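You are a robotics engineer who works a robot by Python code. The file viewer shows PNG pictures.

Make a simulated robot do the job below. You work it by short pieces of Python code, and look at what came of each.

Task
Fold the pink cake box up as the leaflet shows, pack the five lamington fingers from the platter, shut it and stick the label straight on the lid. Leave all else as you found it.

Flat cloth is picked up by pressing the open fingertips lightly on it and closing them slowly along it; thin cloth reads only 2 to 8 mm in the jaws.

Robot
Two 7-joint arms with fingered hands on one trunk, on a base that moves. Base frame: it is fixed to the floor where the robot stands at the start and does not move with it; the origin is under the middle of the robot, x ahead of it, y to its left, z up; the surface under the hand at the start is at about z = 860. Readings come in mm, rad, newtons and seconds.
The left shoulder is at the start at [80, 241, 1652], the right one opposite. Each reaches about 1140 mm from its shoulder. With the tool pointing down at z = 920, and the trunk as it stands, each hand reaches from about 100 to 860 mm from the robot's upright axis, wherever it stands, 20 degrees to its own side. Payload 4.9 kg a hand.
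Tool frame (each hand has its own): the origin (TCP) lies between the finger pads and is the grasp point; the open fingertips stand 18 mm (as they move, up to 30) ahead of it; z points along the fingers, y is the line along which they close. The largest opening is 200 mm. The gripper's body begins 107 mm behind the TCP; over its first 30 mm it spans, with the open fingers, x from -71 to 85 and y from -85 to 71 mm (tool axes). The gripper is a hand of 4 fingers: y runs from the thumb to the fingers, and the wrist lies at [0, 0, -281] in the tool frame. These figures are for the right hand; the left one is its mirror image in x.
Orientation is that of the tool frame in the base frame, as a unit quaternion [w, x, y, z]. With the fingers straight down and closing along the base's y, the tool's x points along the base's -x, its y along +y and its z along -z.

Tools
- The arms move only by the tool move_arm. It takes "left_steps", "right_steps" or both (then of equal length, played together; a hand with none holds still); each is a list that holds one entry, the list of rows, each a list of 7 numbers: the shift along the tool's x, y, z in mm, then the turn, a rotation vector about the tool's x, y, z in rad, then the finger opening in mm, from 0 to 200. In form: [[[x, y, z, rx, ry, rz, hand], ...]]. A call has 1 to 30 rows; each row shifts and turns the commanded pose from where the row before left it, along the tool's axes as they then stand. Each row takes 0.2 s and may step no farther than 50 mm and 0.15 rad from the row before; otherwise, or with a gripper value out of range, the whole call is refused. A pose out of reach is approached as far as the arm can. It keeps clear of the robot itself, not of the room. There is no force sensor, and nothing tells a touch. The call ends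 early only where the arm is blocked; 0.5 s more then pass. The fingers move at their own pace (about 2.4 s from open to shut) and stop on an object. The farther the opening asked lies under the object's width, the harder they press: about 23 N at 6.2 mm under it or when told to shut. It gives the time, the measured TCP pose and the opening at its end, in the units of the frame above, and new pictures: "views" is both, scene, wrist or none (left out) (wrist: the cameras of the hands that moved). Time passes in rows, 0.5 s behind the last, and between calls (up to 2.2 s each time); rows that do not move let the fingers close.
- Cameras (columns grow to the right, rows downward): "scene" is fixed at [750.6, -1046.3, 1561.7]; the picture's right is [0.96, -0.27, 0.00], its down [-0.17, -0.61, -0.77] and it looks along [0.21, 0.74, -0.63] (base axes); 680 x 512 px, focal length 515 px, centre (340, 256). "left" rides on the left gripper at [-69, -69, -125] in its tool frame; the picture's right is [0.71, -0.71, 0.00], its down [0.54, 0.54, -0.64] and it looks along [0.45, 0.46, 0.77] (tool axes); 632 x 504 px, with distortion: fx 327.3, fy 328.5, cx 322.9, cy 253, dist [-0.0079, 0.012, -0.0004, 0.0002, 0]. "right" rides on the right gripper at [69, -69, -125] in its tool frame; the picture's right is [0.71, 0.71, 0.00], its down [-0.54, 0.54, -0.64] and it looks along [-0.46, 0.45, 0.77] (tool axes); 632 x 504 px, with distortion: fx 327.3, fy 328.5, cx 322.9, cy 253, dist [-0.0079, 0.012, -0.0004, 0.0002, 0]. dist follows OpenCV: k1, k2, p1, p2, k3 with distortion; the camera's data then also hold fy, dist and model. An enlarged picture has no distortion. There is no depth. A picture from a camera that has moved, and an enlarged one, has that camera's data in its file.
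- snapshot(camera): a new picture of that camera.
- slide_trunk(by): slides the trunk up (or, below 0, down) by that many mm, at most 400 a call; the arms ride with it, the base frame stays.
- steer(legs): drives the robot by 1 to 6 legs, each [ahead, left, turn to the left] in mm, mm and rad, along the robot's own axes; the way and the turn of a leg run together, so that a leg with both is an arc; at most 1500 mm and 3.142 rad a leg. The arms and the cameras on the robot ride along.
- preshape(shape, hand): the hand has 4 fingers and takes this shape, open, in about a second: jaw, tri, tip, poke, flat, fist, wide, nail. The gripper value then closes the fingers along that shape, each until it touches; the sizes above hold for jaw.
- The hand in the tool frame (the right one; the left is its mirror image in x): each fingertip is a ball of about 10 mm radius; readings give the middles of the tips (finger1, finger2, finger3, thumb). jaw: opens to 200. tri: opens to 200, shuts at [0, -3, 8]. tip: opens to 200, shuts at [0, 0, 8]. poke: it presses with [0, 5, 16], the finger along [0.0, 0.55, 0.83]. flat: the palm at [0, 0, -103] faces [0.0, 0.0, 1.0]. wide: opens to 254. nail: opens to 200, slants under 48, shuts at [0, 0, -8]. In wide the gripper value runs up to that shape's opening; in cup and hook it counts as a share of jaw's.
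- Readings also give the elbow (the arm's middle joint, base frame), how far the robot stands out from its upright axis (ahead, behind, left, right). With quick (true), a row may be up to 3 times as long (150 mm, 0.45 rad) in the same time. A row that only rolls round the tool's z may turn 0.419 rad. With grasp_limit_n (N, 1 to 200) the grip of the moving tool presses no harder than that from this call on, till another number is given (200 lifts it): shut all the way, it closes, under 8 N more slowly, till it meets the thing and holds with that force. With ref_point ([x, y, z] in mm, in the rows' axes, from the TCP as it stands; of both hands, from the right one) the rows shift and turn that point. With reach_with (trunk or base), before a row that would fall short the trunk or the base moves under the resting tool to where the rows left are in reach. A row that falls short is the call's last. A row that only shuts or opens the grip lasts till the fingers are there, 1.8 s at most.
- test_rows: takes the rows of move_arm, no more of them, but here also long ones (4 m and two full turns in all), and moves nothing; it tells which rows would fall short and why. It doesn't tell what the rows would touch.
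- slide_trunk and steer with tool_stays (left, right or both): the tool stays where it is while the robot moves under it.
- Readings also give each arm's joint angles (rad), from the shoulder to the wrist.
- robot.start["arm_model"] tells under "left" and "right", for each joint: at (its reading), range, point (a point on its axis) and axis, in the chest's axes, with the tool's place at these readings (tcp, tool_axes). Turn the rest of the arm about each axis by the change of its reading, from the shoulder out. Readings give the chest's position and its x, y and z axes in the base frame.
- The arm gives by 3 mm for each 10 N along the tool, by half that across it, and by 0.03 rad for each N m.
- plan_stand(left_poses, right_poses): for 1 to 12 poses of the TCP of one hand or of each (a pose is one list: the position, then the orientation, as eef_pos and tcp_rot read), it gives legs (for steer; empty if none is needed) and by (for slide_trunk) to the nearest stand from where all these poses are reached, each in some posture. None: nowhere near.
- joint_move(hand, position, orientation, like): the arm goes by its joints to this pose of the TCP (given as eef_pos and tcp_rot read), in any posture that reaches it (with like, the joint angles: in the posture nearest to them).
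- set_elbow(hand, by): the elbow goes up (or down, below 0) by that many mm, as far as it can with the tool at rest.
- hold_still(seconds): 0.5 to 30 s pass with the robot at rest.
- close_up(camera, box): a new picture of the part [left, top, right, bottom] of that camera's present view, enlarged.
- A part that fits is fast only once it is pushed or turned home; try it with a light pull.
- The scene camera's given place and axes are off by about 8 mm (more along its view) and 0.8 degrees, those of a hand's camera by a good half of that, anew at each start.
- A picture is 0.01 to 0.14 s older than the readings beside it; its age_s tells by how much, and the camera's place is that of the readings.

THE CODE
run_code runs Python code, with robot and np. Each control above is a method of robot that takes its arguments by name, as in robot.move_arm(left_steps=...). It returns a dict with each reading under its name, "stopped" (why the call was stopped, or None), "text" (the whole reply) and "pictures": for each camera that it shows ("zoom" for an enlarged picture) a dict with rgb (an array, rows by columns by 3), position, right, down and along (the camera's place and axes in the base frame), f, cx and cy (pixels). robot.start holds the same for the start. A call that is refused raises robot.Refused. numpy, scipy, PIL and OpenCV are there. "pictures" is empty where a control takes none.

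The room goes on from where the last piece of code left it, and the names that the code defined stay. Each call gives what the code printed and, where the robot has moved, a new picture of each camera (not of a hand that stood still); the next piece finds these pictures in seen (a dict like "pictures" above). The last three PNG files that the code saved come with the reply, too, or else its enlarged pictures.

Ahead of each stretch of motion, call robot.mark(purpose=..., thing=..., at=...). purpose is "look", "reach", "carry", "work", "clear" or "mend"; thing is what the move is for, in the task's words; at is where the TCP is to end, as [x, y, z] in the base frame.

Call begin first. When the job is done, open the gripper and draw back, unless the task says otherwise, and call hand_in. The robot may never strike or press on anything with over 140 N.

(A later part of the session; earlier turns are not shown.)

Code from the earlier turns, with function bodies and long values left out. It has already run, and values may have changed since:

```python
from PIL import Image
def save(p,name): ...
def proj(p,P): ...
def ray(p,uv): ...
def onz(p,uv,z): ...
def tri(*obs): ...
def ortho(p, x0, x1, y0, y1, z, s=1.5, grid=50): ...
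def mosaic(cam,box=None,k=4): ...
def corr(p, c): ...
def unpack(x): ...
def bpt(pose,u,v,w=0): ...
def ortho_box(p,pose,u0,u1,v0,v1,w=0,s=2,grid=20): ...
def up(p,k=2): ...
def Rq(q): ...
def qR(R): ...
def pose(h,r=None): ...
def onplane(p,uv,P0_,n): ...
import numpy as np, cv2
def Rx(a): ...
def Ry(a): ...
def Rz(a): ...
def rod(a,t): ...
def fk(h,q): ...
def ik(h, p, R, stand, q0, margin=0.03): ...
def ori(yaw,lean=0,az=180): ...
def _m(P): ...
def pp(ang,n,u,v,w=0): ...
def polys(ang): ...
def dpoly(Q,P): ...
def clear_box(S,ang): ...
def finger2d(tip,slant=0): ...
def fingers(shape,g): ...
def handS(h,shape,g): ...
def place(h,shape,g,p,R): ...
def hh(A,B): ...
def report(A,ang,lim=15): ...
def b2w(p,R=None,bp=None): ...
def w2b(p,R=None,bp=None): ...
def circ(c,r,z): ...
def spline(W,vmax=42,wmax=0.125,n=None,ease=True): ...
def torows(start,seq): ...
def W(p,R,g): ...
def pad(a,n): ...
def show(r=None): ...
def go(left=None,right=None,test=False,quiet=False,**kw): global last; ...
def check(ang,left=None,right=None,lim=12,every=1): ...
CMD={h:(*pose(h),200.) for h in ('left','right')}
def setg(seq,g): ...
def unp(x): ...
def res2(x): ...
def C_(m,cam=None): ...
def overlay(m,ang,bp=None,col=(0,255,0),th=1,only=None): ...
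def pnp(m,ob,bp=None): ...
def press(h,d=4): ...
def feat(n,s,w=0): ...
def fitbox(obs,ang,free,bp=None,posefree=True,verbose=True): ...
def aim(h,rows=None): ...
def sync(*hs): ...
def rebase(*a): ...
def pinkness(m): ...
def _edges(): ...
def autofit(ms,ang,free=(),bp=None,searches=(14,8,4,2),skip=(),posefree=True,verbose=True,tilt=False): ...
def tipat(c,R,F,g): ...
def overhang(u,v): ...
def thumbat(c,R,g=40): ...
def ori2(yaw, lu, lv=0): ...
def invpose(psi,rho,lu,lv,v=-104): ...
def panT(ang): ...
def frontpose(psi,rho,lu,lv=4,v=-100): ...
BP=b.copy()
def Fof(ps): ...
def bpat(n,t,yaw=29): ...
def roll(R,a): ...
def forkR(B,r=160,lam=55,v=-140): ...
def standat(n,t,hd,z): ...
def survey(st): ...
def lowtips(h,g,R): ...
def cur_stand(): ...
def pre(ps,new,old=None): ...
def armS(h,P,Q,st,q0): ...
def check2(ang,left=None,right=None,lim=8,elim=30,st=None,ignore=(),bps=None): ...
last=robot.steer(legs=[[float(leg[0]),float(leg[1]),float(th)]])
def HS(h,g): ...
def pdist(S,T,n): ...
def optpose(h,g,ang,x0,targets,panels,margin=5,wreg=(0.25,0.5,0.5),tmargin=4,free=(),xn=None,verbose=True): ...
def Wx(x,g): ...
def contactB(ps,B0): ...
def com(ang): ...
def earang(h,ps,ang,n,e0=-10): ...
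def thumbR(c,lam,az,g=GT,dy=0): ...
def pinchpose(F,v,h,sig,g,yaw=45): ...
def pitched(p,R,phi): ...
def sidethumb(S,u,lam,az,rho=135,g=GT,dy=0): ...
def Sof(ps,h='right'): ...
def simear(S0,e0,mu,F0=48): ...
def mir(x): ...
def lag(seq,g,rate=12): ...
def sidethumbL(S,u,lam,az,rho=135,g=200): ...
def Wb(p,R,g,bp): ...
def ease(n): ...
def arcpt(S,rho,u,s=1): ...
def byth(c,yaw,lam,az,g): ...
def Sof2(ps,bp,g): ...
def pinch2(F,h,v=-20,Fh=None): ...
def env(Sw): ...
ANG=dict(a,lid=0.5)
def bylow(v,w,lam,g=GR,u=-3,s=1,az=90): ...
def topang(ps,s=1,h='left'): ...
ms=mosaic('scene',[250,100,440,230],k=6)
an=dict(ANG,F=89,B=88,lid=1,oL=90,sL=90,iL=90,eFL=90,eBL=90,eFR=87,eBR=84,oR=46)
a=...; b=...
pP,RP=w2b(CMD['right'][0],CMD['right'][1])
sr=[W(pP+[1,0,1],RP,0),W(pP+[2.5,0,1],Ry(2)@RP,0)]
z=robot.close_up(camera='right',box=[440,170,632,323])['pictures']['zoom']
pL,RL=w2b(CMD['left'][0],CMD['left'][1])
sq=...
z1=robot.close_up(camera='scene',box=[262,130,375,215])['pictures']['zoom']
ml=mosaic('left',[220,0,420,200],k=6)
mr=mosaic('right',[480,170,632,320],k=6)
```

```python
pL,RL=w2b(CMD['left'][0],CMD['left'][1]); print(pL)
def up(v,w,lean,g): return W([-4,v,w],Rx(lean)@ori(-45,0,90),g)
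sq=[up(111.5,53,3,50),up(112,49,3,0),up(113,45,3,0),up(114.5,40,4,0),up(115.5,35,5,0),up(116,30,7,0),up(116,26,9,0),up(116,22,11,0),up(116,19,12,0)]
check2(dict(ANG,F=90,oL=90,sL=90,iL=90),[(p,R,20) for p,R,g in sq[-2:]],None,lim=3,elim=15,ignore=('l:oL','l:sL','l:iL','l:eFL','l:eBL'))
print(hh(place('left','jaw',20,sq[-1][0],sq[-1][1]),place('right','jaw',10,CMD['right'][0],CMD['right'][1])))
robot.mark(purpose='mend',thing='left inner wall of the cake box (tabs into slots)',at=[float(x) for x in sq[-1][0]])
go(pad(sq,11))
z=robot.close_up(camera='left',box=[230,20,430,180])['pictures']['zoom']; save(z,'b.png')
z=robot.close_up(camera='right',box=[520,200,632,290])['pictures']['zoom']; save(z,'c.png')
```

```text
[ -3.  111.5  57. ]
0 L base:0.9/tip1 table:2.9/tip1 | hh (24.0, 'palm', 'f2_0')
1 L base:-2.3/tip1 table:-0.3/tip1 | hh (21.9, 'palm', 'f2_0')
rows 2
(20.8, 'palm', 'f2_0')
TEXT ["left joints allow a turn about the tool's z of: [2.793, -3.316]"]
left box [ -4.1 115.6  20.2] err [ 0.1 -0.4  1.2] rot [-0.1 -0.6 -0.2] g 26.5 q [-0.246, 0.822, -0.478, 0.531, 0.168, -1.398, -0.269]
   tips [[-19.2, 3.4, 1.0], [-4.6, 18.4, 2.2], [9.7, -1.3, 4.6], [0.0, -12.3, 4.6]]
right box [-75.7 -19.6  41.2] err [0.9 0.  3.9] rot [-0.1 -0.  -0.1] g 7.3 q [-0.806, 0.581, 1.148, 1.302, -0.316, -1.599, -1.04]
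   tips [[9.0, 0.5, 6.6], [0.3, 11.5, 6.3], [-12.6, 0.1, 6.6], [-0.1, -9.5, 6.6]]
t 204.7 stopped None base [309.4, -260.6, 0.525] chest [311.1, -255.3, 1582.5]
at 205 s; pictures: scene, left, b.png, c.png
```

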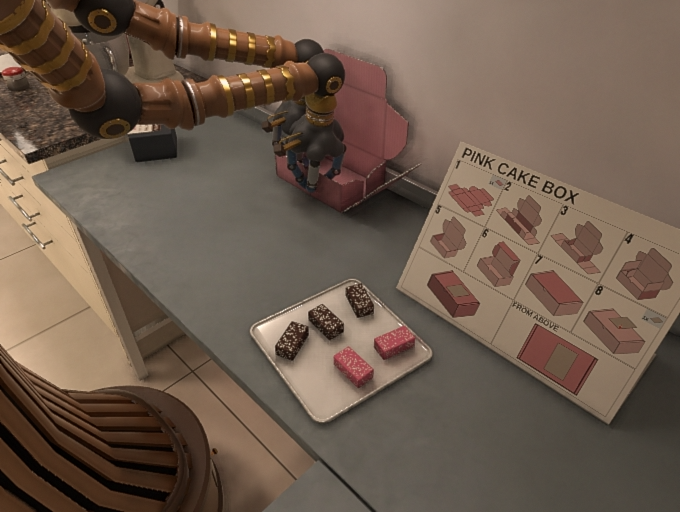

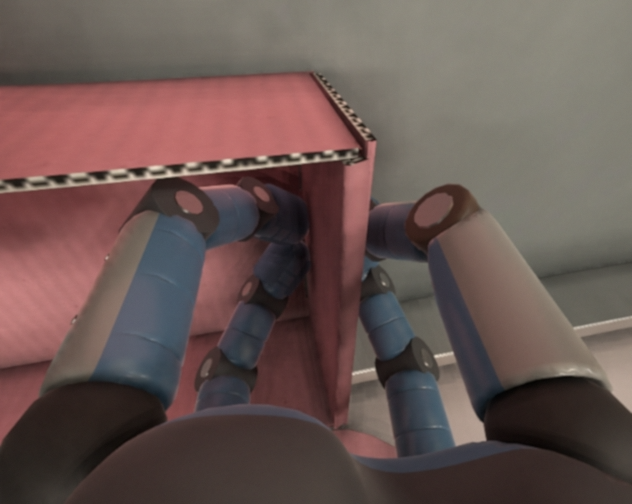

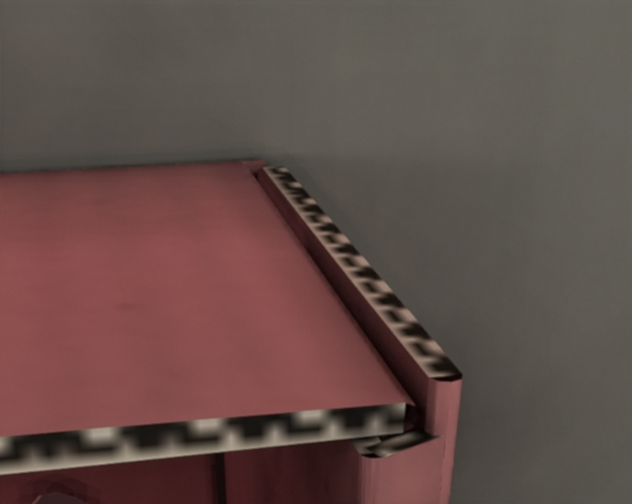

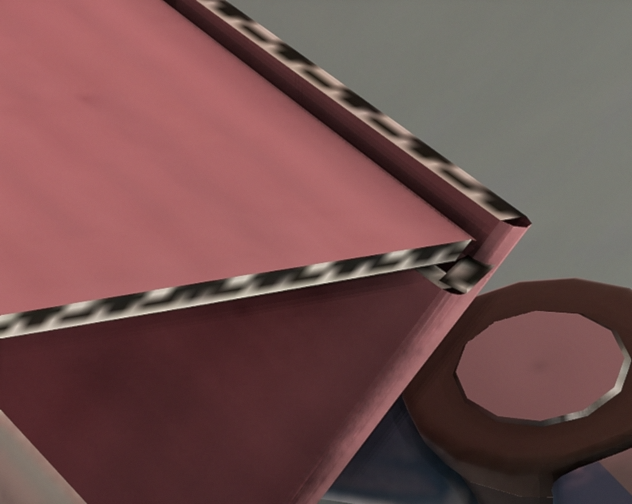

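```python
import inspect
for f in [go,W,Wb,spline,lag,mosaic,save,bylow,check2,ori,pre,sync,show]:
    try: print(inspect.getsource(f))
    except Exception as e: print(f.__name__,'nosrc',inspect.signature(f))
print(BP, CMD)
for c in ['scene','left','right']:
    r=robot.snapshot(camera=c)
    save(r['pictures'][c],'s_'+c)
```

```text
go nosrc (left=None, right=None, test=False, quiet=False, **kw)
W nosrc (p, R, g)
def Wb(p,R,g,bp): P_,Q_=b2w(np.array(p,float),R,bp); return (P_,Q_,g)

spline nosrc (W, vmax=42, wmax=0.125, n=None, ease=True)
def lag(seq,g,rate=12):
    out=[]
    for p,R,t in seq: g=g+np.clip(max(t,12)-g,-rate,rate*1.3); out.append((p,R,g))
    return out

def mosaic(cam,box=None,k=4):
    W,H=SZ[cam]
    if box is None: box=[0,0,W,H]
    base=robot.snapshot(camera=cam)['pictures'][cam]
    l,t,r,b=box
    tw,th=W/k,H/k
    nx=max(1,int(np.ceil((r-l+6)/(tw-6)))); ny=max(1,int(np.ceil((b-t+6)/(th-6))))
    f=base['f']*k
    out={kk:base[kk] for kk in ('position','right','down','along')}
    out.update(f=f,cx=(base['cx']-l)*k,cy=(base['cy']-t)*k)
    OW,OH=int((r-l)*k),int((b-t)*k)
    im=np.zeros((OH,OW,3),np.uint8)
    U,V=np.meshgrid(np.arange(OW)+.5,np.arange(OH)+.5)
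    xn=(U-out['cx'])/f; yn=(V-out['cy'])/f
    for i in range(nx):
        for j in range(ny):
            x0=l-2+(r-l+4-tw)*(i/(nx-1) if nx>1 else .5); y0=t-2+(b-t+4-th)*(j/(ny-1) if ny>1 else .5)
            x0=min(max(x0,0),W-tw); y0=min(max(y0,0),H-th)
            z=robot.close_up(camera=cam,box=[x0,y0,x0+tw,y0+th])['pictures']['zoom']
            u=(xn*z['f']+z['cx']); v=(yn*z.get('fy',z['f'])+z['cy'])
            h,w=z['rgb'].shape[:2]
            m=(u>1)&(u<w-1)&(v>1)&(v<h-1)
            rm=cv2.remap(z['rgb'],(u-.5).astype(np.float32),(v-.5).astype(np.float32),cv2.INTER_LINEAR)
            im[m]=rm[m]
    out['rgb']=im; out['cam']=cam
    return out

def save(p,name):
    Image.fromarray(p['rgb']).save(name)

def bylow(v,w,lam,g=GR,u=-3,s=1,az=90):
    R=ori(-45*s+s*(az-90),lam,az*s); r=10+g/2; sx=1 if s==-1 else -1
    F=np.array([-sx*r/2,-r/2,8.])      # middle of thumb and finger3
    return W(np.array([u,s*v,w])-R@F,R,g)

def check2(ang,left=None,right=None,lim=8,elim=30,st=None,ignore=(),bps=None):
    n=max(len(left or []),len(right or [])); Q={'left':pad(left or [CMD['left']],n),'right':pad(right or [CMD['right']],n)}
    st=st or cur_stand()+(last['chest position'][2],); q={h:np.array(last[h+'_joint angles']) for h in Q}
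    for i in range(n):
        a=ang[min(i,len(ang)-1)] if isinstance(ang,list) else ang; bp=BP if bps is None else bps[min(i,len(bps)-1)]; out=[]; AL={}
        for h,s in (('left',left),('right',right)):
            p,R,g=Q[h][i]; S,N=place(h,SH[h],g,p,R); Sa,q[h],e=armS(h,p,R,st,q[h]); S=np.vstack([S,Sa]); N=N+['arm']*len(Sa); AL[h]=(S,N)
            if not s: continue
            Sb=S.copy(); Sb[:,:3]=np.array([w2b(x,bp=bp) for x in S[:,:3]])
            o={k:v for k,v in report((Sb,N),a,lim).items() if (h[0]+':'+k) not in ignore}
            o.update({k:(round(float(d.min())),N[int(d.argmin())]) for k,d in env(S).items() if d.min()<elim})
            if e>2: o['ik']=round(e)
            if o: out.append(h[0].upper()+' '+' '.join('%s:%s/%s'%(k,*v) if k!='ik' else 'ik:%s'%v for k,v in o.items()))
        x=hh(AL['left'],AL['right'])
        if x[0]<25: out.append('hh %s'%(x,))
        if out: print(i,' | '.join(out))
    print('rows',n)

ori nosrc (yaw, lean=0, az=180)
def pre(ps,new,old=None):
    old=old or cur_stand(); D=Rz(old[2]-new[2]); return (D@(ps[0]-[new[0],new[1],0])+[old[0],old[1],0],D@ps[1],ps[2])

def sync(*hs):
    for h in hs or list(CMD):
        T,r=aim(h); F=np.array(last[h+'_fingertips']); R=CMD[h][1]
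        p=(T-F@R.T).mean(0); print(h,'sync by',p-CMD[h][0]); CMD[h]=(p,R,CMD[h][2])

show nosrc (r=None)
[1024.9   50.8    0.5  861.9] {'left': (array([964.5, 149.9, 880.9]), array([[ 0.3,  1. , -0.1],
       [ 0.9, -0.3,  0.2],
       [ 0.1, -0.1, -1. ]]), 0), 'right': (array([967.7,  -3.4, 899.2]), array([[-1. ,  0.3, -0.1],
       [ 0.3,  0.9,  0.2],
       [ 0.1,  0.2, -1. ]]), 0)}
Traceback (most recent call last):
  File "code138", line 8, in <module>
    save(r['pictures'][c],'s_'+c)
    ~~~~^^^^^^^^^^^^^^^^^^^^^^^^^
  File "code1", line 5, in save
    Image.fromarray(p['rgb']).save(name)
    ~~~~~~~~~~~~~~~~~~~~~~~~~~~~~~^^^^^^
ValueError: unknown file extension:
at 205 s; pictures: none, as the robot has not moved
```

```python
np.set_printoptions(precision=2,suppress=True)
for c in ['scene','left','right']:
    r=robot.snapshot(camera=c)
    save(r['pictures'][c],'s_'+c+'.png')
print(r['text'][:1500])
show()
```

```text
taken
left box [ -4.1 115.6  20.2] err [ 0.1 -0.4  1.2] rot [-0.07 -0.58 -0.21] g 26.5 q [-0.246, 0.822, -0.478, 0.531, 0.168, -1.398, -0.269]
   tips [[-19.2, 3.4, 1.0], [-4.6, 18.4, 2.2], [9.7, -1.3, 4.6], [0.0, -12.3, 4.6]]
right box [-75.7 -19.6  41.2] err [0.9 0.  3.9] rot [-0.07 -0.   -0.13] g 7.3 q [-0.806, 0.581, 1.148, 1.302, -0.316, -1.599, -1.04]
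   tips [[9.0, 0.5, 6.6], [0.3, 11.5, 6.3], [-12.6, 0.1, 6.6], [-0.1, -9.5, 6.6]]
t 204.7 stopped None base [309.4, -260.6, 0.525] chest [311.1, -255.3, 1582.5]
at 205 s; pictures: s_scene.png, s_left.png, s_right.png
```

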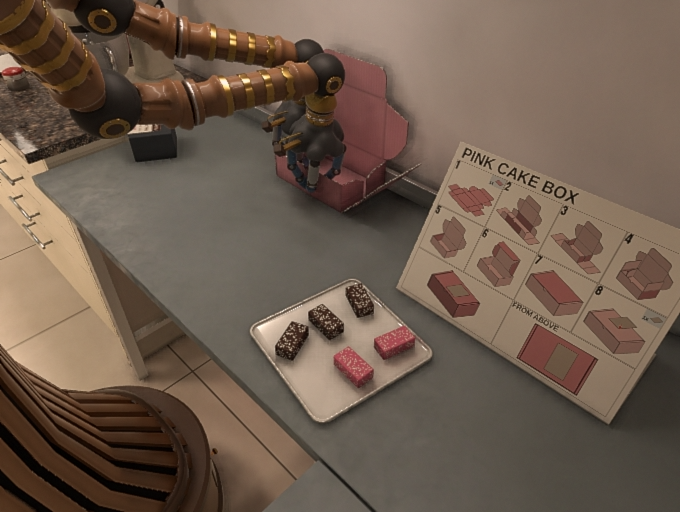

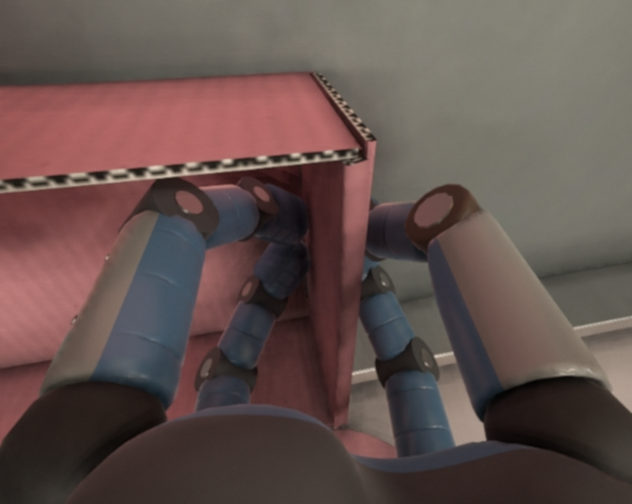

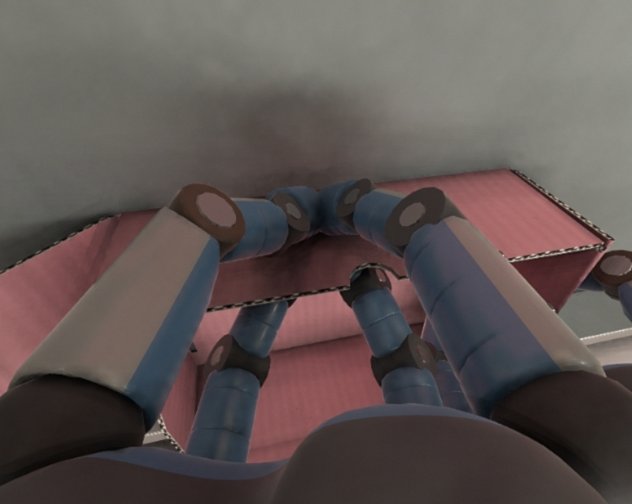

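```python
print(r['text'])
z=robot.close_up(camera='left',box=[280,60,420,200])['pictures']['zoom']; save(z,'a.png')
z2=robot.close_up(camera='right',box=[490,160,632,300])['pictures']['zoom']; save(z2,'b.png')
z3=robot.close_up(camera='left',box=[270,330,400,450])['pictures']['zoom']; save(z3,'c.png')
print(last['text'] if 'text' in last else last.keys())
```

```text
taken
t: 204.7
left_eef_pos: [964.6, 149.5, 882.1]
left_tcp_rot: [-0.1, 0.793, 0.6, 0.018]
left_grip_width: 26.5
left_shape: jaw
left_fingertips: [[-19.2, 3.4, 1.0], [-4.6, 18.4, 2.2], [9.7, -1.3, 4.6], [0.0, -12.3, 4.6]]
left_joint angles: [-0.246, 0.822, -0.478, 0.531, 0.168, -1.398, -0.269]
left_elbow: [598.4, 67.9, 1305.2]
right_eef_pos: [968.6, -3.4, 903.1]
right_tcp_rot: [-0.056, 0.136, 0.985, 0.088]
right_grip_width: 7.3
right_shape: jaw
right_fingertips: [[9.0, 0.5, 6.6], [0.3, 11.5, 6.3], [-12.6, 0.1, 6.6], [-0.1, -9.5, 6.6]]
right_joint angles: [-0.806, 0.581, 1.148, 1.302, -0.316, -1.599, -1.04]
right_elbow: [596.5, -183.6, 1218.2]
left joints allow a turn about the tool's z of: [2.793, -3.316]
trunk travel left (down, up): [-600.0, 240.0]
robot x, y, heading: [309.4, -260.6, 0.525]
stands out: [846.0, 300.0, 336.0, 351.0]
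chest position: [311.1, -255.3, 1582.5]
chest axes: [[0.8662, 0.4996, -0.0038], [-0.4997, 0.8662, -0.0002], [0.0032, 0.0021, 1.0]]
at 205 s; pictures: a.png, b.png, c.png
```

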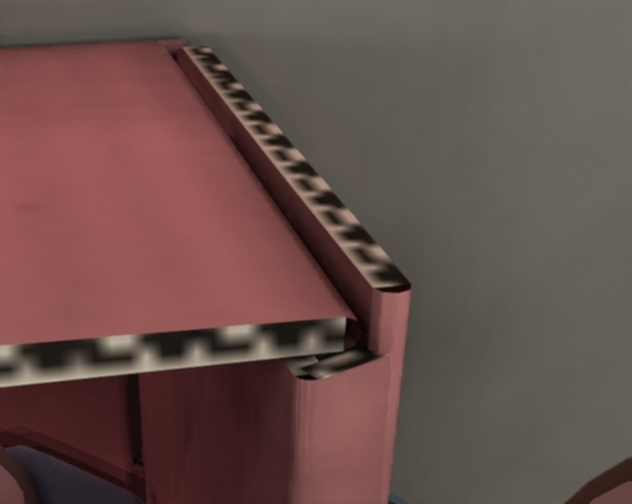

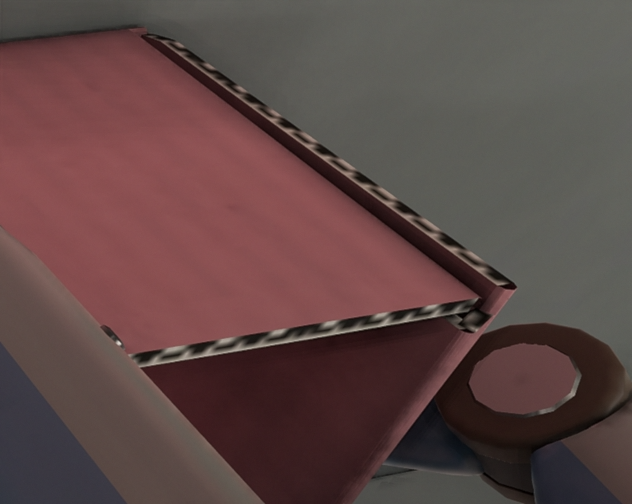

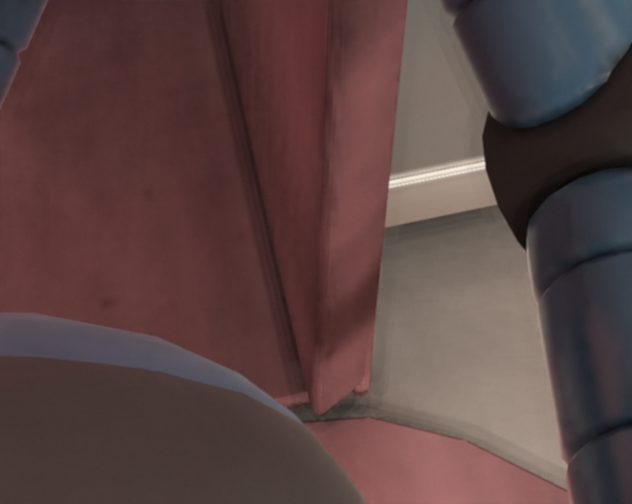

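```python
p,R=pose('left')[:2]
F=np.array(last['left_fingertips'])
for f in F: print(w2b(p+R@f))
ANG.update(F=90,B=90,oL=90,sL=82,iL=98,eFL=90,eBL=90,eFR=87,eBR=87,oR=47,sR=0,iR=0); print(ANG)
S,N=place('left','jaw',26,p,R)
Sb=S.copy(); Sb[:,:3]=np.array([w2b(x) for x in S[:,:3]])
for s,n in zip(Sb,N):
    if s[2]<125: print(n,s)
```

```text
[-15.32 100.17  15.94]
[  5.62 100.06  14.88]
[  1.87 124.1   17.35]
[-12.77 125.06  17.42]
{'B': 90, 'F': 90, 'eFL': 90, 'eFR': 87, 'lid': 0.5, 'flR': 0, 'eBR': 87, 'oR': 47, 'sR': 0, 'iR': 0, 'eBL': 90, 'oL': 90, 'sL': 82, 'iL': 98}
f1_0 [-44.06  55.2  120.77  14.  ]
f1_0 [-43.34  58.46 108.    14.  ]
f1_0 [-42.61  61.71  95.23  14.  ]
f1_0 [-41.89  64.97  82.45  14.  ]
f1_0 [-41.16  68.23  69.68  14.  ]
f1_1 [-40.43  71.48  56.91  13.  ]
f1_1 [-33.04  80.42  49.68  13.  ]
f1_1 [-25.64  89.35  42.46  13.  ]
f1_2 [-18.24  98.29  35.23  12.  ]
f1_2 [-18.94  99.3   26.48  12.  ]
f1_2 [-19.65 100.31  17.73  12.  ]
tip1 [-20.35 101.32   8.99  10.5 ]
f2_0 [ 33.72  54.92 121.4   14.  ]
f2_0 [ 33.22  58.18 108.62  14.  ]
f2_0 [32.73 61.44 95.84 14.  ]
f2_0 [32.24 64.7  83.06 14.  ]
f2_0 [31.75 67.96 70.28 14.  ]
f2_1 [31.25 71.22 57.5  13.  ]
f2_1 [24.04 80.21 50.15 13.  ]
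f2_1 [16.83 89.2  42.81 13.  ]
f2_2 [ 9.62 98.18 35.46 12.  ]
f2_2 [10.47 99.19 26.72 12.  ]
f2_2 [ 11.32 100.2   17.99  12.  ]
tip2 [ 12.18 101.2    9.25  10.5 ]
f3_0 [ 33.37 133.16 124.09  14.  ]
f3_0 [ 32.88 135.23 111.07  14.  ]
f3_0 [ 32.38 137.29  98.04  14.  ]
f3_0 [ 31.89 139.36  85.01  14.  ]
f3_1 [ 31.39 141.43  71.98  13.  ]
f3_1 [ 24.15 136.11  61.69  13.  ]
f3_1 [ 16.91 130.79  51.39  13.  ]
f3_2 [  9.67 125.47  41.09  12.  ]
f3_2 [ 10.53 128.    32.67  12.  ]
f3_2 [ 11.38 130.53  24.25  12.  ]
tip3 [ 12.24 133.06  15.82  10.5 ]
f4_0 [-43.19 133.44 123.47  14.  ]
f4_0 [-42.46 135.51 110.45  14.  ]
f4_0 [-41.74 137.57  97.43  14.  ]
f4_0 [-41.02 139.63  84.42  14.  ]
f4_1 [-40.29 141.69  71.4   13.  ]
f4_1 [-32.93 136.32  61.22  13.  ]
f4_1 [-25.56 130.95  51.04  13.  ]
f4_2 [-18.19 125.57  40.86  12.  ]
f4_2 [-18.89 128.11  32.43  12.  ]
f4_2 [-19.59 130.64  23.99  12.  ]
tip4 [-20.29 133.18  15.56  10.5 ]
at 205 s; pictures: none, as the robot has not moved
```

```python
pb,Rb=w2b(CMD['left'][0],CMD['left'][1])
print(pb)
piv=np.array([-4,112,16.])
seq=[]
for s in (0.35,0.7,1,1):
    D=Rx(7*s); seq.append(Wb(piv+D@(pb-piv)+[0,0,-4*s],D@Rb,0,BP))
robot.mark(purpose='work',thing='left inner wall of the pink cake box: press its tabs into the slots',at=seq[-1][0].tolist())
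r=go(left=seq)
p,R=pose('left')[:2]
for f in np.array(last['left_fingertips']): print(w2b(p+R@f))
print(last['text'][:200])
z=robot.close_up(camera='left',box=[280,60,420,200])['pictures']['zoom']; save(z,'a.png')
z2=robot.close_up(camera='right',box=[530,200,632,290])['pictures']['zoom']; save(z2,'b.png')
```

```text
[ -4. 116.  19.]
TEXT ["left joints allow a turn about the tool's z of: [2.793, -3.142]"]
left box [ -3.2 112.8  20.1] err [ 2.1 -2.1  4.7] rot [-2.94 -1.78 -0.48] g 26.0 q [-0.361, 0.986, -0.518, 0.157, 0.211, -1.244, -0.255]
   tips [[-18.0, 3.9, 0.8], [-3.9, 19.0, 1.0], [10.8, -3.2, 5.3], [-0.3, -12.2, 4.9]]
right box [-75.8 -19.6  41.2] err [0.8 0.  3.9] rot [-0.09 -0.12 -0.14] g 7.2 q [-0.803, 0.583, 1.147, 1.297, -0.318, -1.595, -1.04]
   tips [[9.0, 0.5, 6.6], [0.3, 11.5, 6.3], [-12.6, 0.1, 6.6], [-0.1, -9.5, 6.6]]
t 205.9 stopped None base [309.4, -260.7, 0.525] chest [311.1, -254.9, 1582.8]
[-13.27  98.13  15.19]
[ 7.37 97.33 14.85]
[  2.28 123.67  17.7 ]
[-11.94 122.25  17.66]
t: 205.9
left_eef_pos: [966.8, 147.5, 882.0]
left_tcp_rot: [-0.134, 0.792, 0.596, 0.02]
left_grip_width: 26.0
left_shape: jaw
left_fingertips: [[-18.0, 3.9, 0.8], [-3.9, 19.0, 1.0], [10.8, -3.2, 5.3],
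at 206 s; pictures: scene, left, a.png, b.png
```

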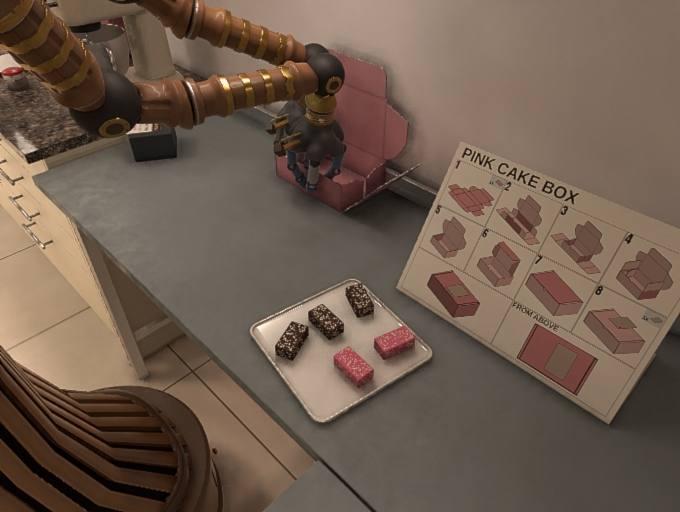

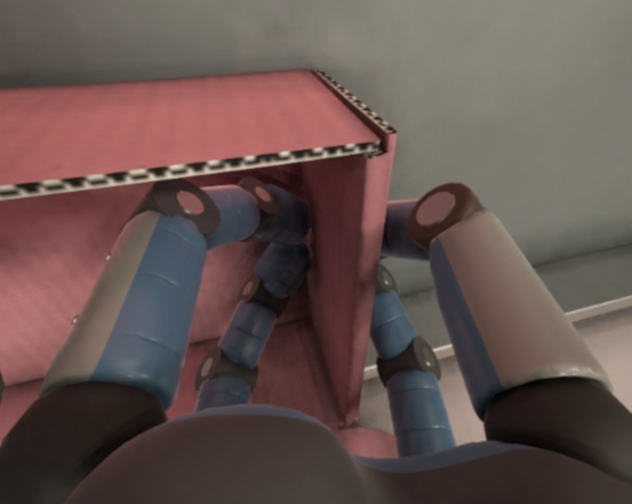

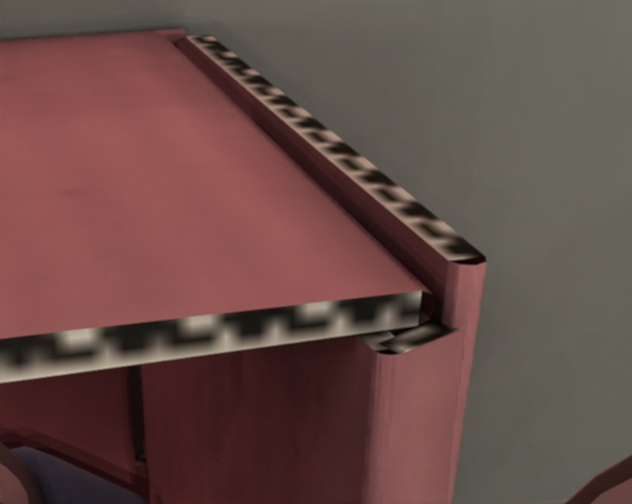

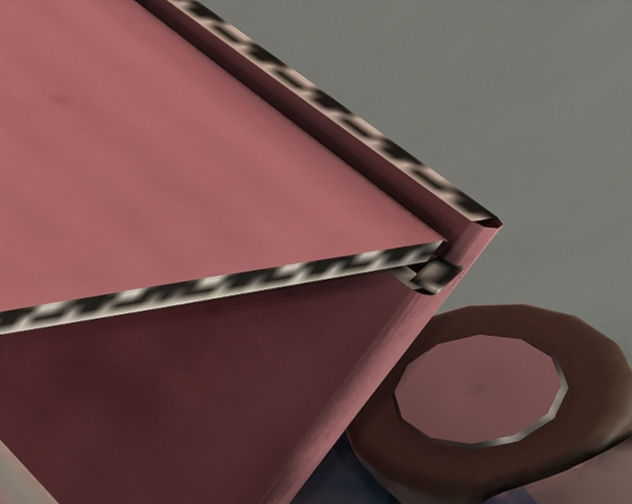

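```python
z=robot.close_up(camera='left',box=[350,115,410,175])['pictures']['zoom']; save(z,'a.png')
z2=robot.close_up(camera='right',box=[575,225,625,275])['pictures']['zoom']; save(z2,'b.png')
z3=robot.close_up(camera='left',box=[315,385,375,445])['pictures']['zoom']; save(z3,'c.png')
for c in (z,z2,z3): print(c['rgb'].shape,c['f'],w2b(c['position']))
```

```text
(504, 632, 3) 2754.9 [-101.68   80.31  141.24]
(504, 632, 3) 3313.9 [-176.64  -44.23  161.94]
(504, 632, 3) 2754.9 [-101.68   80.31  141.24]
at 206 s; pictures: a.png, b.png, c.png
```

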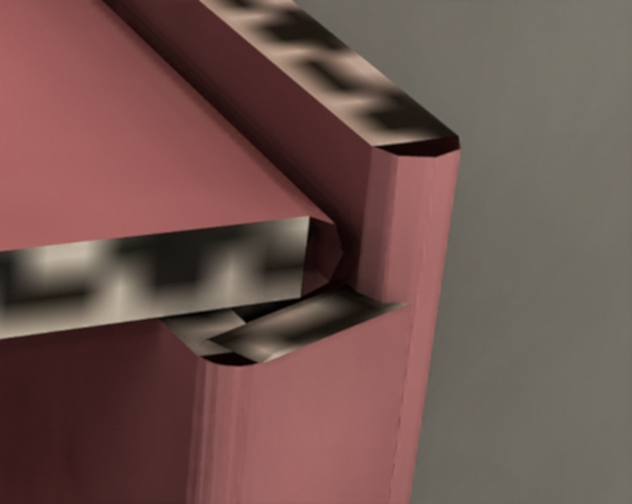

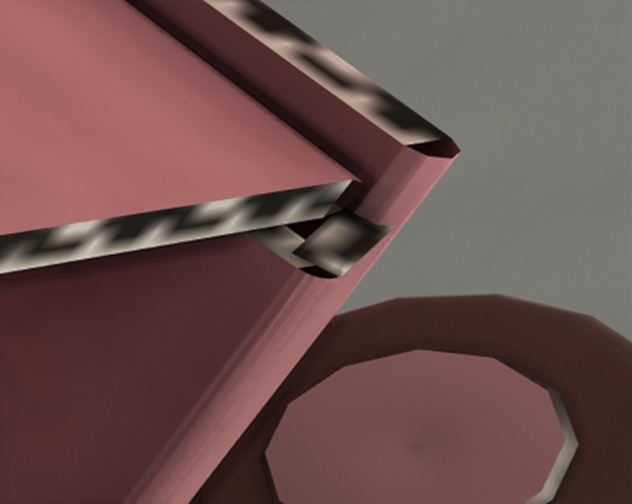

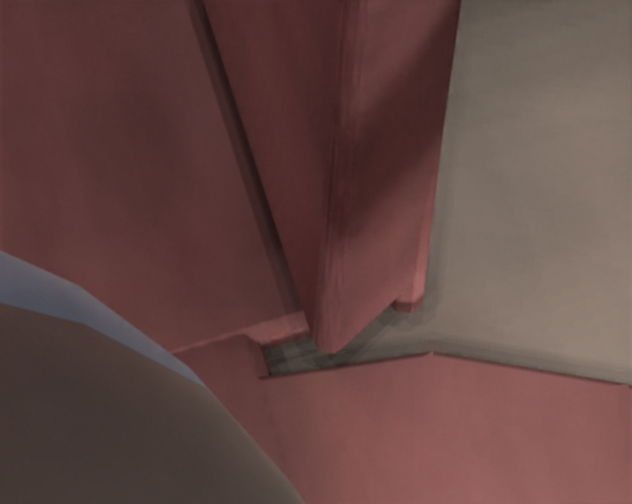

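```python
U=b2w(np.array([1.,0,0]))-b2w(np.zeros(3))
def onu(c,uv,u): return w2b(onplane(c,uv,b2w(np.array([u,0,0.])),U))
for u in (-70,-72,-74):
    a=onu(z,(258,363),u); b=onu(z,(405,304),u); d=a-b
    print('L',a,b,np.degrees(np.arctan2(d[2],-d[1])),np.linalg.norm(d))
    a=onu(z2,(340,276),u); b=onu(z2,(388,228),u); d=a-b
    print('R',a,b,np.degrees(np.arctan2(d[2],-d[1])),np.linalg.norm(d))
    a=onu(z,(0,338),u); b=onu(z,(300,298),u); d=a-b
    print('L front wall top',a,b,np.degrees(np.arctan2(d[2],-d[1])),np.linalg.norm(d))
for u in (72,75):
    a=onu(z3,(335,352),u); b=onu(z3,(398,295),u); d=a-b
    print('back end',a,b,np.degrees(np.arctan2(d[2],-d[1])),np.linalg.norm(d))
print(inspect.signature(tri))
```

```text
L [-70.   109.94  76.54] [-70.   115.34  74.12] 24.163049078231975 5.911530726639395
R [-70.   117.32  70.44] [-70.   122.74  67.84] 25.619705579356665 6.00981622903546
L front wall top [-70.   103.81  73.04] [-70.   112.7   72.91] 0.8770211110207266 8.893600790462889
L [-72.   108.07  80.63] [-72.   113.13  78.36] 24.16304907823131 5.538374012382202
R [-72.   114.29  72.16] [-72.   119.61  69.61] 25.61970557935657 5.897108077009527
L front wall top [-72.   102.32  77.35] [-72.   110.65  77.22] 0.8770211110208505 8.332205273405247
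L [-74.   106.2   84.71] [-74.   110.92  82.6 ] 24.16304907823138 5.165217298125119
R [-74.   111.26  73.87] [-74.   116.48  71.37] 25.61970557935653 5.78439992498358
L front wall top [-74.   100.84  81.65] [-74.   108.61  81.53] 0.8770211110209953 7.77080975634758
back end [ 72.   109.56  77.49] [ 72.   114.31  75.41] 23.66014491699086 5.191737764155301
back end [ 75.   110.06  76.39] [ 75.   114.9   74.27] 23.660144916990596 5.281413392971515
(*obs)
at 206 s; pictures: none, as the robot has not moved
```

```python
PT={'outer top in':((372,147),(408,144)),'outer top out':((457,135),(447,141)),'front top out':((308,216),(352,180)),'front top in':((300,298),(323,218)),
'strip top out':((405,304),(388,228)),'strip top in':((258,363),(340,276)),'strip bot out':((345,285),(343,210)),'strip bot in':((205,341),(293,254))}
for k,(a,b) in PT.items():
    x=tri((z,a),(z2,b)); 
    print(k,w2b(x[0]) if isinstance(x,tuple) else w2b(x), x[1] if isinstance(x,tuple) else '')
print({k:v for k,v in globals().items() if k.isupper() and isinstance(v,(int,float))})
T=panT(ANG); print(type(T), list(T.keys()) if isinstance(T,dict) else None)
for k in ('PAN','PANELS','OUT','POLY'):
    if k in globals(): print(k,globals()[k])
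```

```text
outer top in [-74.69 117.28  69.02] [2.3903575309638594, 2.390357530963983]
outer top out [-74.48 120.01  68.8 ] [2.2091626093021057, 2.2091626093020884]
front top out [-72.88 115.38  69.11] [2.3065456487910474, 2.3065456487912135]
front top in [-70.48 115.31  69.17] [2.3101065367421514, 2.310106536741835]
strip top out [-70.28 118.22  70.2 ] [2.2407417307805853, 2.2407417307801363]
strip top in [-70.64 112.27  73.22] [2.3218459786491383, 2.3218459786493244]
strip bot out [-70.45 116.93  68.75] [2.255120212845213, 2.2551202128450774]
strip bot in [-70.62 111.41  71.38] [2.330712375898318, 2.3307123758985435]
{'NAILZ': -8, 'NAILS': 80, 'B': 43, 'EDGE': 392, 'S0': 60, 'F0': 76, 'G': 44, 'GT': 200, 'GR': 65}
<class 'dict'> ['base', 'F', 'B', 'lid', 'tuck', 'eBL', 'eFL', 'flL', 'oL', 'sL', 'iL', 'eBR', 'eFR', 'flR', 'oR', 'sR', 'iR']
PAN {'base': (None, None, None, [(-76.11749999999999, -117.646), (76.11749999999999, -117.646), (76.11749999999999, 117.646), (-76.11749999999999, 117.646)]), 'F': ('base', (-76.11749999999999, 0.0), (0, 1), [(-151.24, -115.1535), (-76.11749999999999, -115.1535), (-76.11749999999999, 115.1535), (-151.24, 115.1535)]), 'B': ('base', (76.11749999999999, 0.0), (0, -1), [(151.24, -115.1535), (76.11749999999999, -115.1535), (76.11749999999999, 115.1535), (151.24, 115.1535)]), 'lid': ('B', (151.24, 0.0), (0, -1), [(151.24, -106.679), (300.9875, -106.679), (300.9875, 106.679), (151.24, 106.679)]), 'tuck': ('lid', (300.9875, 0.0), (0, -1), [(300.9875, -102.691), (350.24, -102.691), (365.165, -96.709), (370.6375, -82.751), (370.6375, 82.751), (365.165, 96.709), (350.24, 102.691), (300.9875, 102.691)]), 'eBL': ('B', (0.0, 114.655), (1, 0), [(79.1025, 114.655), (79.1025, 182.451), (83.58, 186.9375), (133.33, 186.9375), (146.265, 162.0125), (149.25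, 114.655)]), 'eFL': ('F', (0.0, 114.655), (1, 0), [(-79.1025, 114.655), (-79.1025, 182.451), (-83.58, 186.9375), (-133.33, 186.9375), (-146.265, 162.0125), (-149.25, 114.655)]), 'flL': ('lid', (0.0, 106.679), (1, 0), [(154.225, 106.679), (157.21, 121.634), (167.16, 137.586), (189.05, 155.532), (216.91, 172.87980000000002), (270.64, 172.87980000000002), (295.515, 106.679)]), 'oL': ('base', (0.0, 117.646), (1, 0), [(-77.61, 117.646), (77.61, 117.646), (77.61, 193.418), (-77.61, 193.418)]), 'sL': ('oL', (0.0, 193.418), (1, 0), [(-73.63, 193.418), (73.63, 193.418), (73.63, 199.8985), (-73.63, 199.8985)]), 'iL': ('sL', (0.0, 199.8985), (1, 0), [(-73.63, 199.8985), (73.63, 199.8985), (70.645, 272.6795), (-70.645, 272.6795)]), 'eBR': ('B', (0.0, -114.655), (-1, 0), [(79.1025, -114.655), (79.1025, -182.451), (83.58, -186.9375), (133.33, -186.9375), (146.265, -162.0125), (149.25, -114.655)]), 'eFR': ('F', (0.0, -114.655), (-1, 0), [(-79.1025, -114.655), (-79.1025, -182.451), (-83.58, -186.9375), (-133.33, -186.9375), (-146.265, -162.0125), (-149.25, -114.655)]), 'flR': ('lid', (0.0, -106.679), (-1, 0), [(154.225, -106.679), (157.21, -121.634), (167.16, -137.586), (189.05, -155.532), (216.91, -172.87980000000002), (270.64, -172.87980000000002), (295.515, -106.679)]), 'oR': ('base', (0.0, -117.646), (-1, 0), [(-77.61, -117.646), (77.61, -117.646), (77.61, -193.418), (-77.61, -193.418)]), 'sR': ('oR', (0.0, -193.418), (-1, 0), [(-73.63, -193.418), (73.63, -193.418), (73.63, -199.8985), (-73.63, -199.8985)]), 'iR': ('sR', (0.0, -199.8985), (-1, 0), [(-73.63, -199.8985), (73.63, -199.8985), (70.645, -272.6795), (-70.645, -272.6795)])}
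at 206 s; pictures: none, as the robot has not moved
```

```python
def enh(im,lo=1,hi=99,gam=0.8):
    g=im.astype(float).sum(2); a,b=np.percentile(g,[lo,hi]); return (np.clip((g-a)/(b-a),0,1)**gam*255).astype(np.uint8)
sl=robot.snapshot(camera='left')['pictures']['left']
for u in (-56,-40,-25,25,40,56,70): print(u,proj(sl,b2w(np.array([u,110,0.]))))
za=robot.close_up(camera='left',box=[270,150,340,215])['pictures']['zoom']
zb=robot.close_up(camera='left',box=[270,265,350,335])['pictures']['zoom']
def enh2(im,hi=200): 
    g=im[...,0].astype(float); a,b=np.percentile(g,[1,85]); return (np.clip((g-a)/(b-a),0,1)**0.8*255).astype(np.uint8)
Image.fromarray(enh2(za['rgb'])).save('a.png'); Image.fromarray(enh2(zb['rgb'])).save('b.png')
sr=robot.snapshot(camera='right')['pictures']['right']
for u in (25,40,56,70): print(u,proj(sr,b2w(np.array([u,110,0.]))))
zc=robot.close_up(camera='right',box=[390,280,480,360])['pictures']['zoom']; Image.fromarray(enh2(zc['rgb'])).save('c.png')
```

```text
-56 [301.61 115.75]
-40 [303.33 151.96]
-25 [304.75 181.65]
25 [308.45 258.97]
40 [309.33 277.32]
56 [310.19 295.04]
70 [310.87 309.18]
25 [461.52 285.22]
40 [456.72 297.09]
56 [451.96 308.88]
70 [448.06 318.54]
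at 206 s; pictures: a.png, b.png, c.png
```

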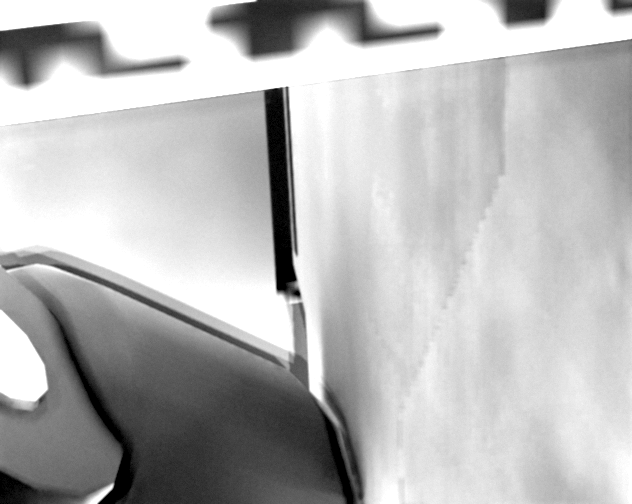

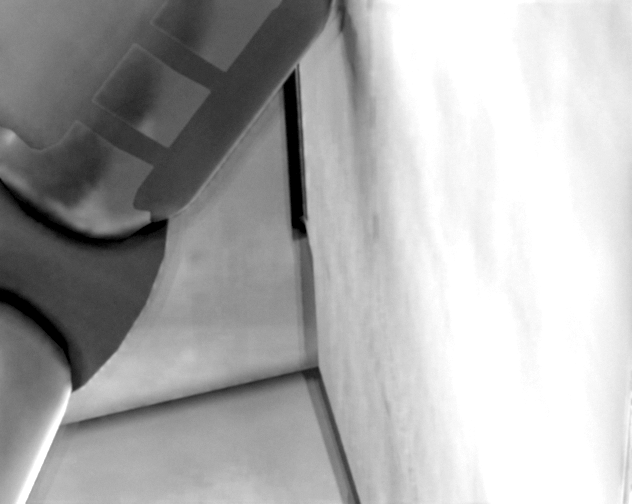

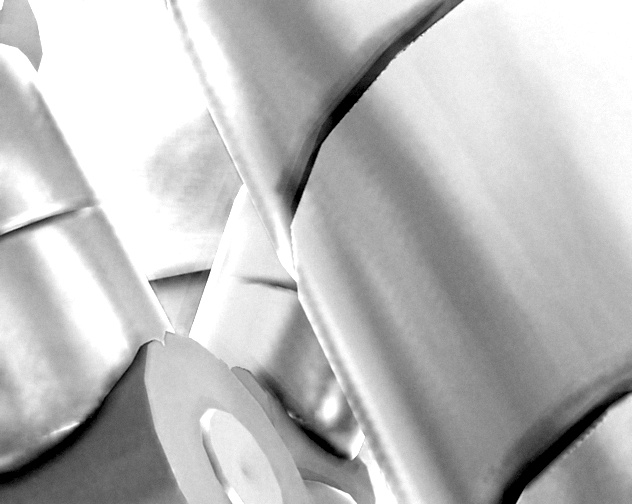

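```python
def avg(cam,box,n=6):
    zs=[robot.close_up(camera=cam,box=box)['pictures']['zoom'] for i in range(n)]
    o=dict(zs[0]); o['f32']=np.mean([q['rgb'].astype(float) for q in zs],0); return o
def bright(o,name,k=None):
    im=o['f32']; k=k or 200/np.percentile(im[...,0],80); Image.fromarray(np.clip(im*k,0,255).astype(np.uint8)).save(name)
za=avg('left',[287,168,319,200]); bright(za,'a.png')
zb=avg('left',[290,280,326,320]); bright(zb,'b.png')
print(za['f'],zb['f'])
print(za['f32'][100,250:380:3,0].round())
```

```text
5126.1 4140.7
[ 92.  92.  54.  53.  54.  53.  68.  84.  86.  84.  71.  52.  50.  50.  56.  91.  64.  42.  92. 123. 122. 122. 124. 124. 124. 123. 122. 121. 120.
 120. 120. 120. 119. 120. 121. 121. 122. 123. 124. 124. 125. 124. 125. 125.]
at 206 s; pictures: a.png, b.png
```

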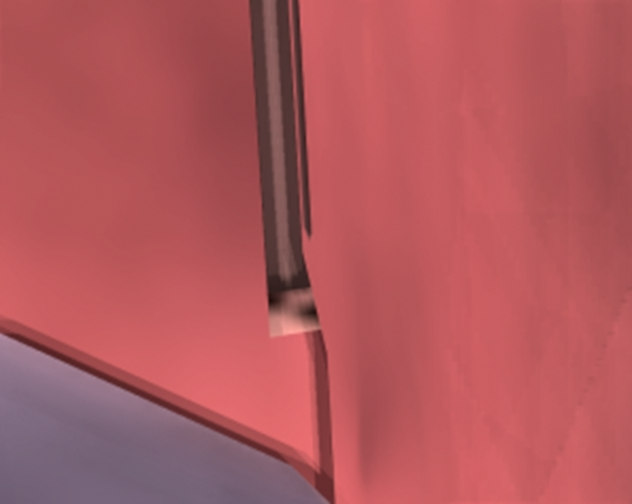

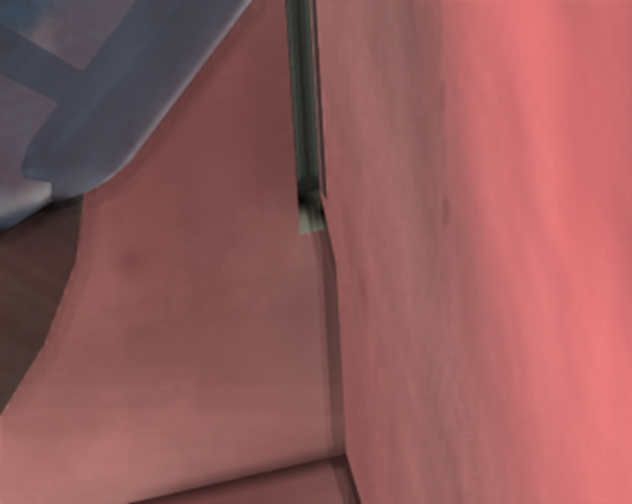

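```python
def corner(n=1):
    s=robot.snapshot(camera='left')['pictures']['left']
    return s
robot.mark(purpose='work',thing='left inner wall of the pink cake box: let its tabs drop into the slots',at=CMD['left'][0].tolist())
r=go(left=[CMD['left']]*2,grasp_limit_n=6)
p,R=pose('left')[:2]
for f in np.array(last['left_fingertips']): print(w2b(p+R@f))
print(last['text'][:100],'...',last['text'][-200:])
z=robot.close_up(camera='left',box=[345,110,415,180])['pictures']['zoom']; save(z,'a.png')
za=avg('left',[283,162,323,202],3); bright(za,'b.png')
```

```text
TEXT ["left joints allow a turn about the tool's z of: [2.793, -3.142]"]
left box [ -2.5 113.3  18.7] err [ 2.4 -1.3  3.3] rot [-2.58 -1.68 -0.34] g 26.0 q [-0.363, 0.986, -0.522, 0.157, 0.209, -1.246, -0.25]
   tips [[-21.1, 1.3, 1.4], [-0.8, 21.9, 3.3], [11.3, -1.7, 5.2], [-0.3, -13.7, 5.2]]
right box [-75.7 -19.6  41.2] err [0.9 0.  3.9] rot [-0.09 -0.12 -0.14] g 7.2 q [-0.805, 0.583, 1.148, 1.297, -0.318, -1.595, -1.04]
   tips [[9.0, 0.5, 6.6], [0.3, 11.5, 6.3], [-12.6, 0.1, 6.6], [-0.1, -9.5, 6.6]]
t 206.8 stopped None base [309.4, -260.7, 0.525] chest [311.5, -254.8, 1582.7]
[-16.6   98.54  13.  ]
[12.33 98.69 11.22]
[  4.32 123.53  16.29]
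[-12.37 123.9   16.3 ]
t: 206.8
left_eef_pos: [967.1, 148.3, 880.6]
left_tcp_rot: [-0.137, 0.791, 0.597, 0.021]
left_grip_w ... ding: [309.4, -260.7, 0.525]
stands out: [847.0, 300.0, 342.0, 351.0]
chest position: [311.5, -254.8, 1582.7]
chest axes: [[0.8662, 0.4996, -0.0033], [-0.4996, 0.8663, -0.0001], [0.0028, 0.0017, 1.0]]
at 207 s; pictures: scene, a.png, b.png
```

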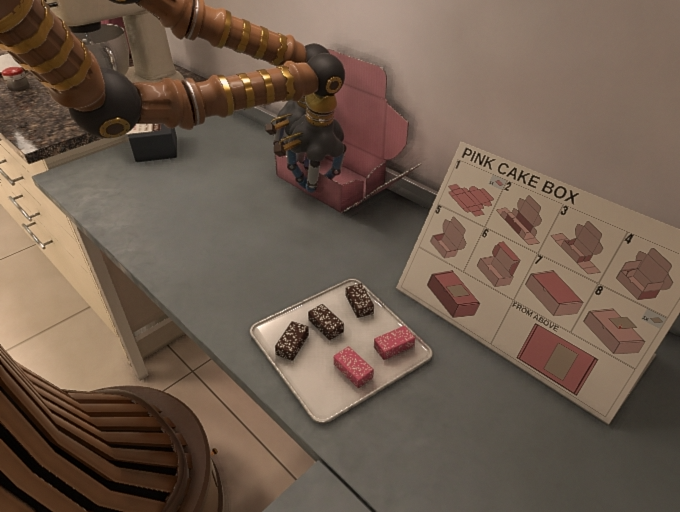

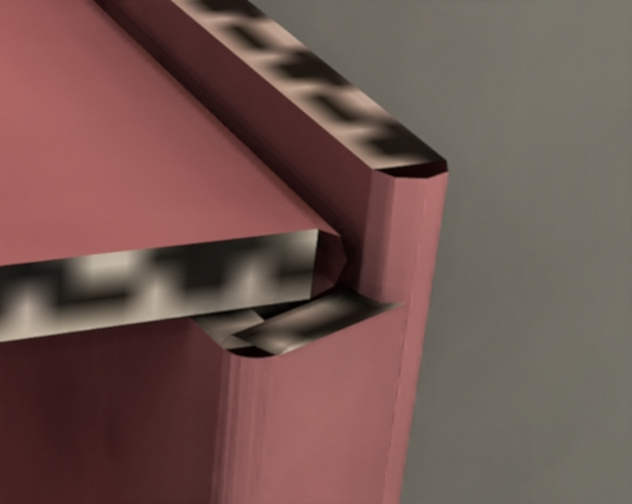

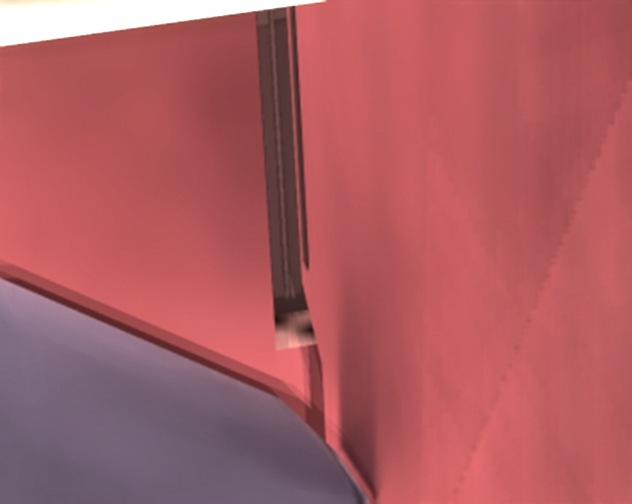

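```python
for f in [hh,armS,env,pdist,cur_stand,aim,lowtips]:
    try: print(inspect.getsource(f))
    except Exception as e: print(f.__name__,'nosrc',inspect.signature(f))
pL,RL=pose('left')[:2]
SL,NL=place('left','jaw',20,pL,RL)
SLb=SL.copy(); SLb[:,:3]=np.array([w2b(x) for x in SL[:,:3]])
from collections import Counter
print(Counter(NL))
for s,n in zip(SLb,NL):
    if 'cam' in n or 'brack' in n: print(n,s)
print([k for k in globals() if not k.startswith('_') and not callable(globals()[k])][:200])
```

```text
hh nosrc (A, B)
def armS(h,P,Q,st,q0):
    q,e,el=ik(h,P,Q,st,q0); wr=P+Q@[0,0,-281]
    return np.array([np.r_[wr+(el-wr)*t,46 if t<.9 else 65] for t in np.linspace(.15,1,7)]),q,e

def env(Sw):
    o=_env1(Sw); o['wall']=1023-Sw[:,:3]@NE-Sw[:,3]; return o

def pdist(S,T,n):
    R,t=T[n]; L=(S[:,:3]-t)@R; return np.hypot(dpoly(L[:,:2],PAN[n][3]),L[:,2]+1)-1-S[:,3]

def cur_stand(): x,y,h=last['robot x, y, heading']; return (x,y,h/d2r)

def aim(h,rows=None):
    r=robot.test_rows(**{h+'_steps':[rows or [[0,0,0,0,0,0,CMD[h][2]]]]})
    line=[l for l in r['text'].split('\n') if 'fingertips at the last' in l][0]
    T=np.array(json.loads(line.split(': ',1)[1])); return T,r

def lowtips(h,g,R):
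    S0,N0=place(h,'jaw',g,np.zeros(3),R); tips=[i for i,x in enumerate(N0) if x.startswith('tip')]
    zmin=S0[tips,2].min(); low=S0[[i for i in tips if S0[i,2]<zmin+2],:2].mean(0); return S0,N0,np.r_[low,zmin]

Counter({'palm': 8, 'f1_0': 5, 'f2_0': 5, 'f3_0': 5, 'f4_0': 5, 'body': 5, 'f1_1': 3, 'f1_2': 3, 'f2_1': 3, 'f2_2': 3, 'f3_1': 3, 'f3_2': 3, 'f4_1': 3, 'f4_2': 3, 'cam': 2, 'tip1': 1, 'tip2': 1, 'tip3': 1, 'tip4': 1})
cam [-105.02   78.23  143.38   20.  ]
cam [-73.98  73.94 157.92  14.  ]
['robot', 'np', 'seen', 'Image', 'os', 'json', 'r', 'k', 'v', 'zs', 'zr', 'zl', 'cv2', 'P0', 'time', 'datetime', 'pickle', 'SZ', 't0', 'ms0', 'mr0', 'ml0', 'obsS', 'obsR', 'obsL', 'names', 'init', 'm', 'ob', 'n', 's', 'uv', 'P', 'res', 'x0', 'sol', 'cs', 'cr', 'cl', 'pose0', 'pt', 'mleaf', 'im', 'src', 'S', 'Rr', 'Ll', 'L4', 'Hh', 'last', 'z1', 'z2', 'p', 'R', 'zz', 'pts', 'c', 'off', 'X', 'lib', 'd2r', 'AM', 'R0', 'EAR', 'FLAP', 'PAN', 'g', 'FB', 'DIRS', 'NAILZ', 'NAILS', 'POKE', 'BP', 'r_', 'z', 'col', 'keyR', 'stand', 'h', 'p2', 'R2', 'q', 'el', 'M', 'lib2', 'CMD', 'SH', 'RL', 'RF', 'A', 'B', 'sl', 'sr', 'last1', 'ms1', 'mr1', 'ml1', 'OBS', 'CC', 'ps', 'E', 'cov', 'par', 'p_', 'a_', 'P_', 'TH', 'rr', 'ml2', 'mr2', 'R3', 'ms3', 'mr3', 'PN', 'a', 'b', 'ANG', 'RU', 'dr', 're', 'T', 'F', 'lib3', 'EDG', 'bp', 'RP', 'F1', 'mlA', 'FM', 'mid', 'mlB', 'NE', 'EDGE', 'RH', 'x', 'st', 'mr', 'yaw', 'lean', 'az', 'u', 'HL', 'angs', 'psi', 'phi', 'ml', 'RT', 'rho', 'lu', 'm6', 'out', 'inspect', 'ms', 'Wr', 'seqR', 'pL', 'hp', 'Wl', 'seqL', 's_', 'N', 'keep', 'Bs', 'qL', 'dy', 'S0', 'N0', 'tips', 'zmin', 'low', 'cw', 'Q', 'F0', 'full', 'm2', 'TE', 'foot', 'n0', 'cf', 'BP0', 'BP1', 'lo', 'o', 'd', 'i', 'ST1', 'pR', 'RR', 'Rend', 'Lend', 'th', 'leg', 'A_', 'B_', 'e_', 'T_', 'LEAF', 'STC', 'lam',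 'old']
at 207 s; pictures: none, as the robot has not moved
```

```python
m=mosaic('scene',[240,40,440,230],4); save(m,'a.png')
```

```text
at 207 s; pictures: a.png
```

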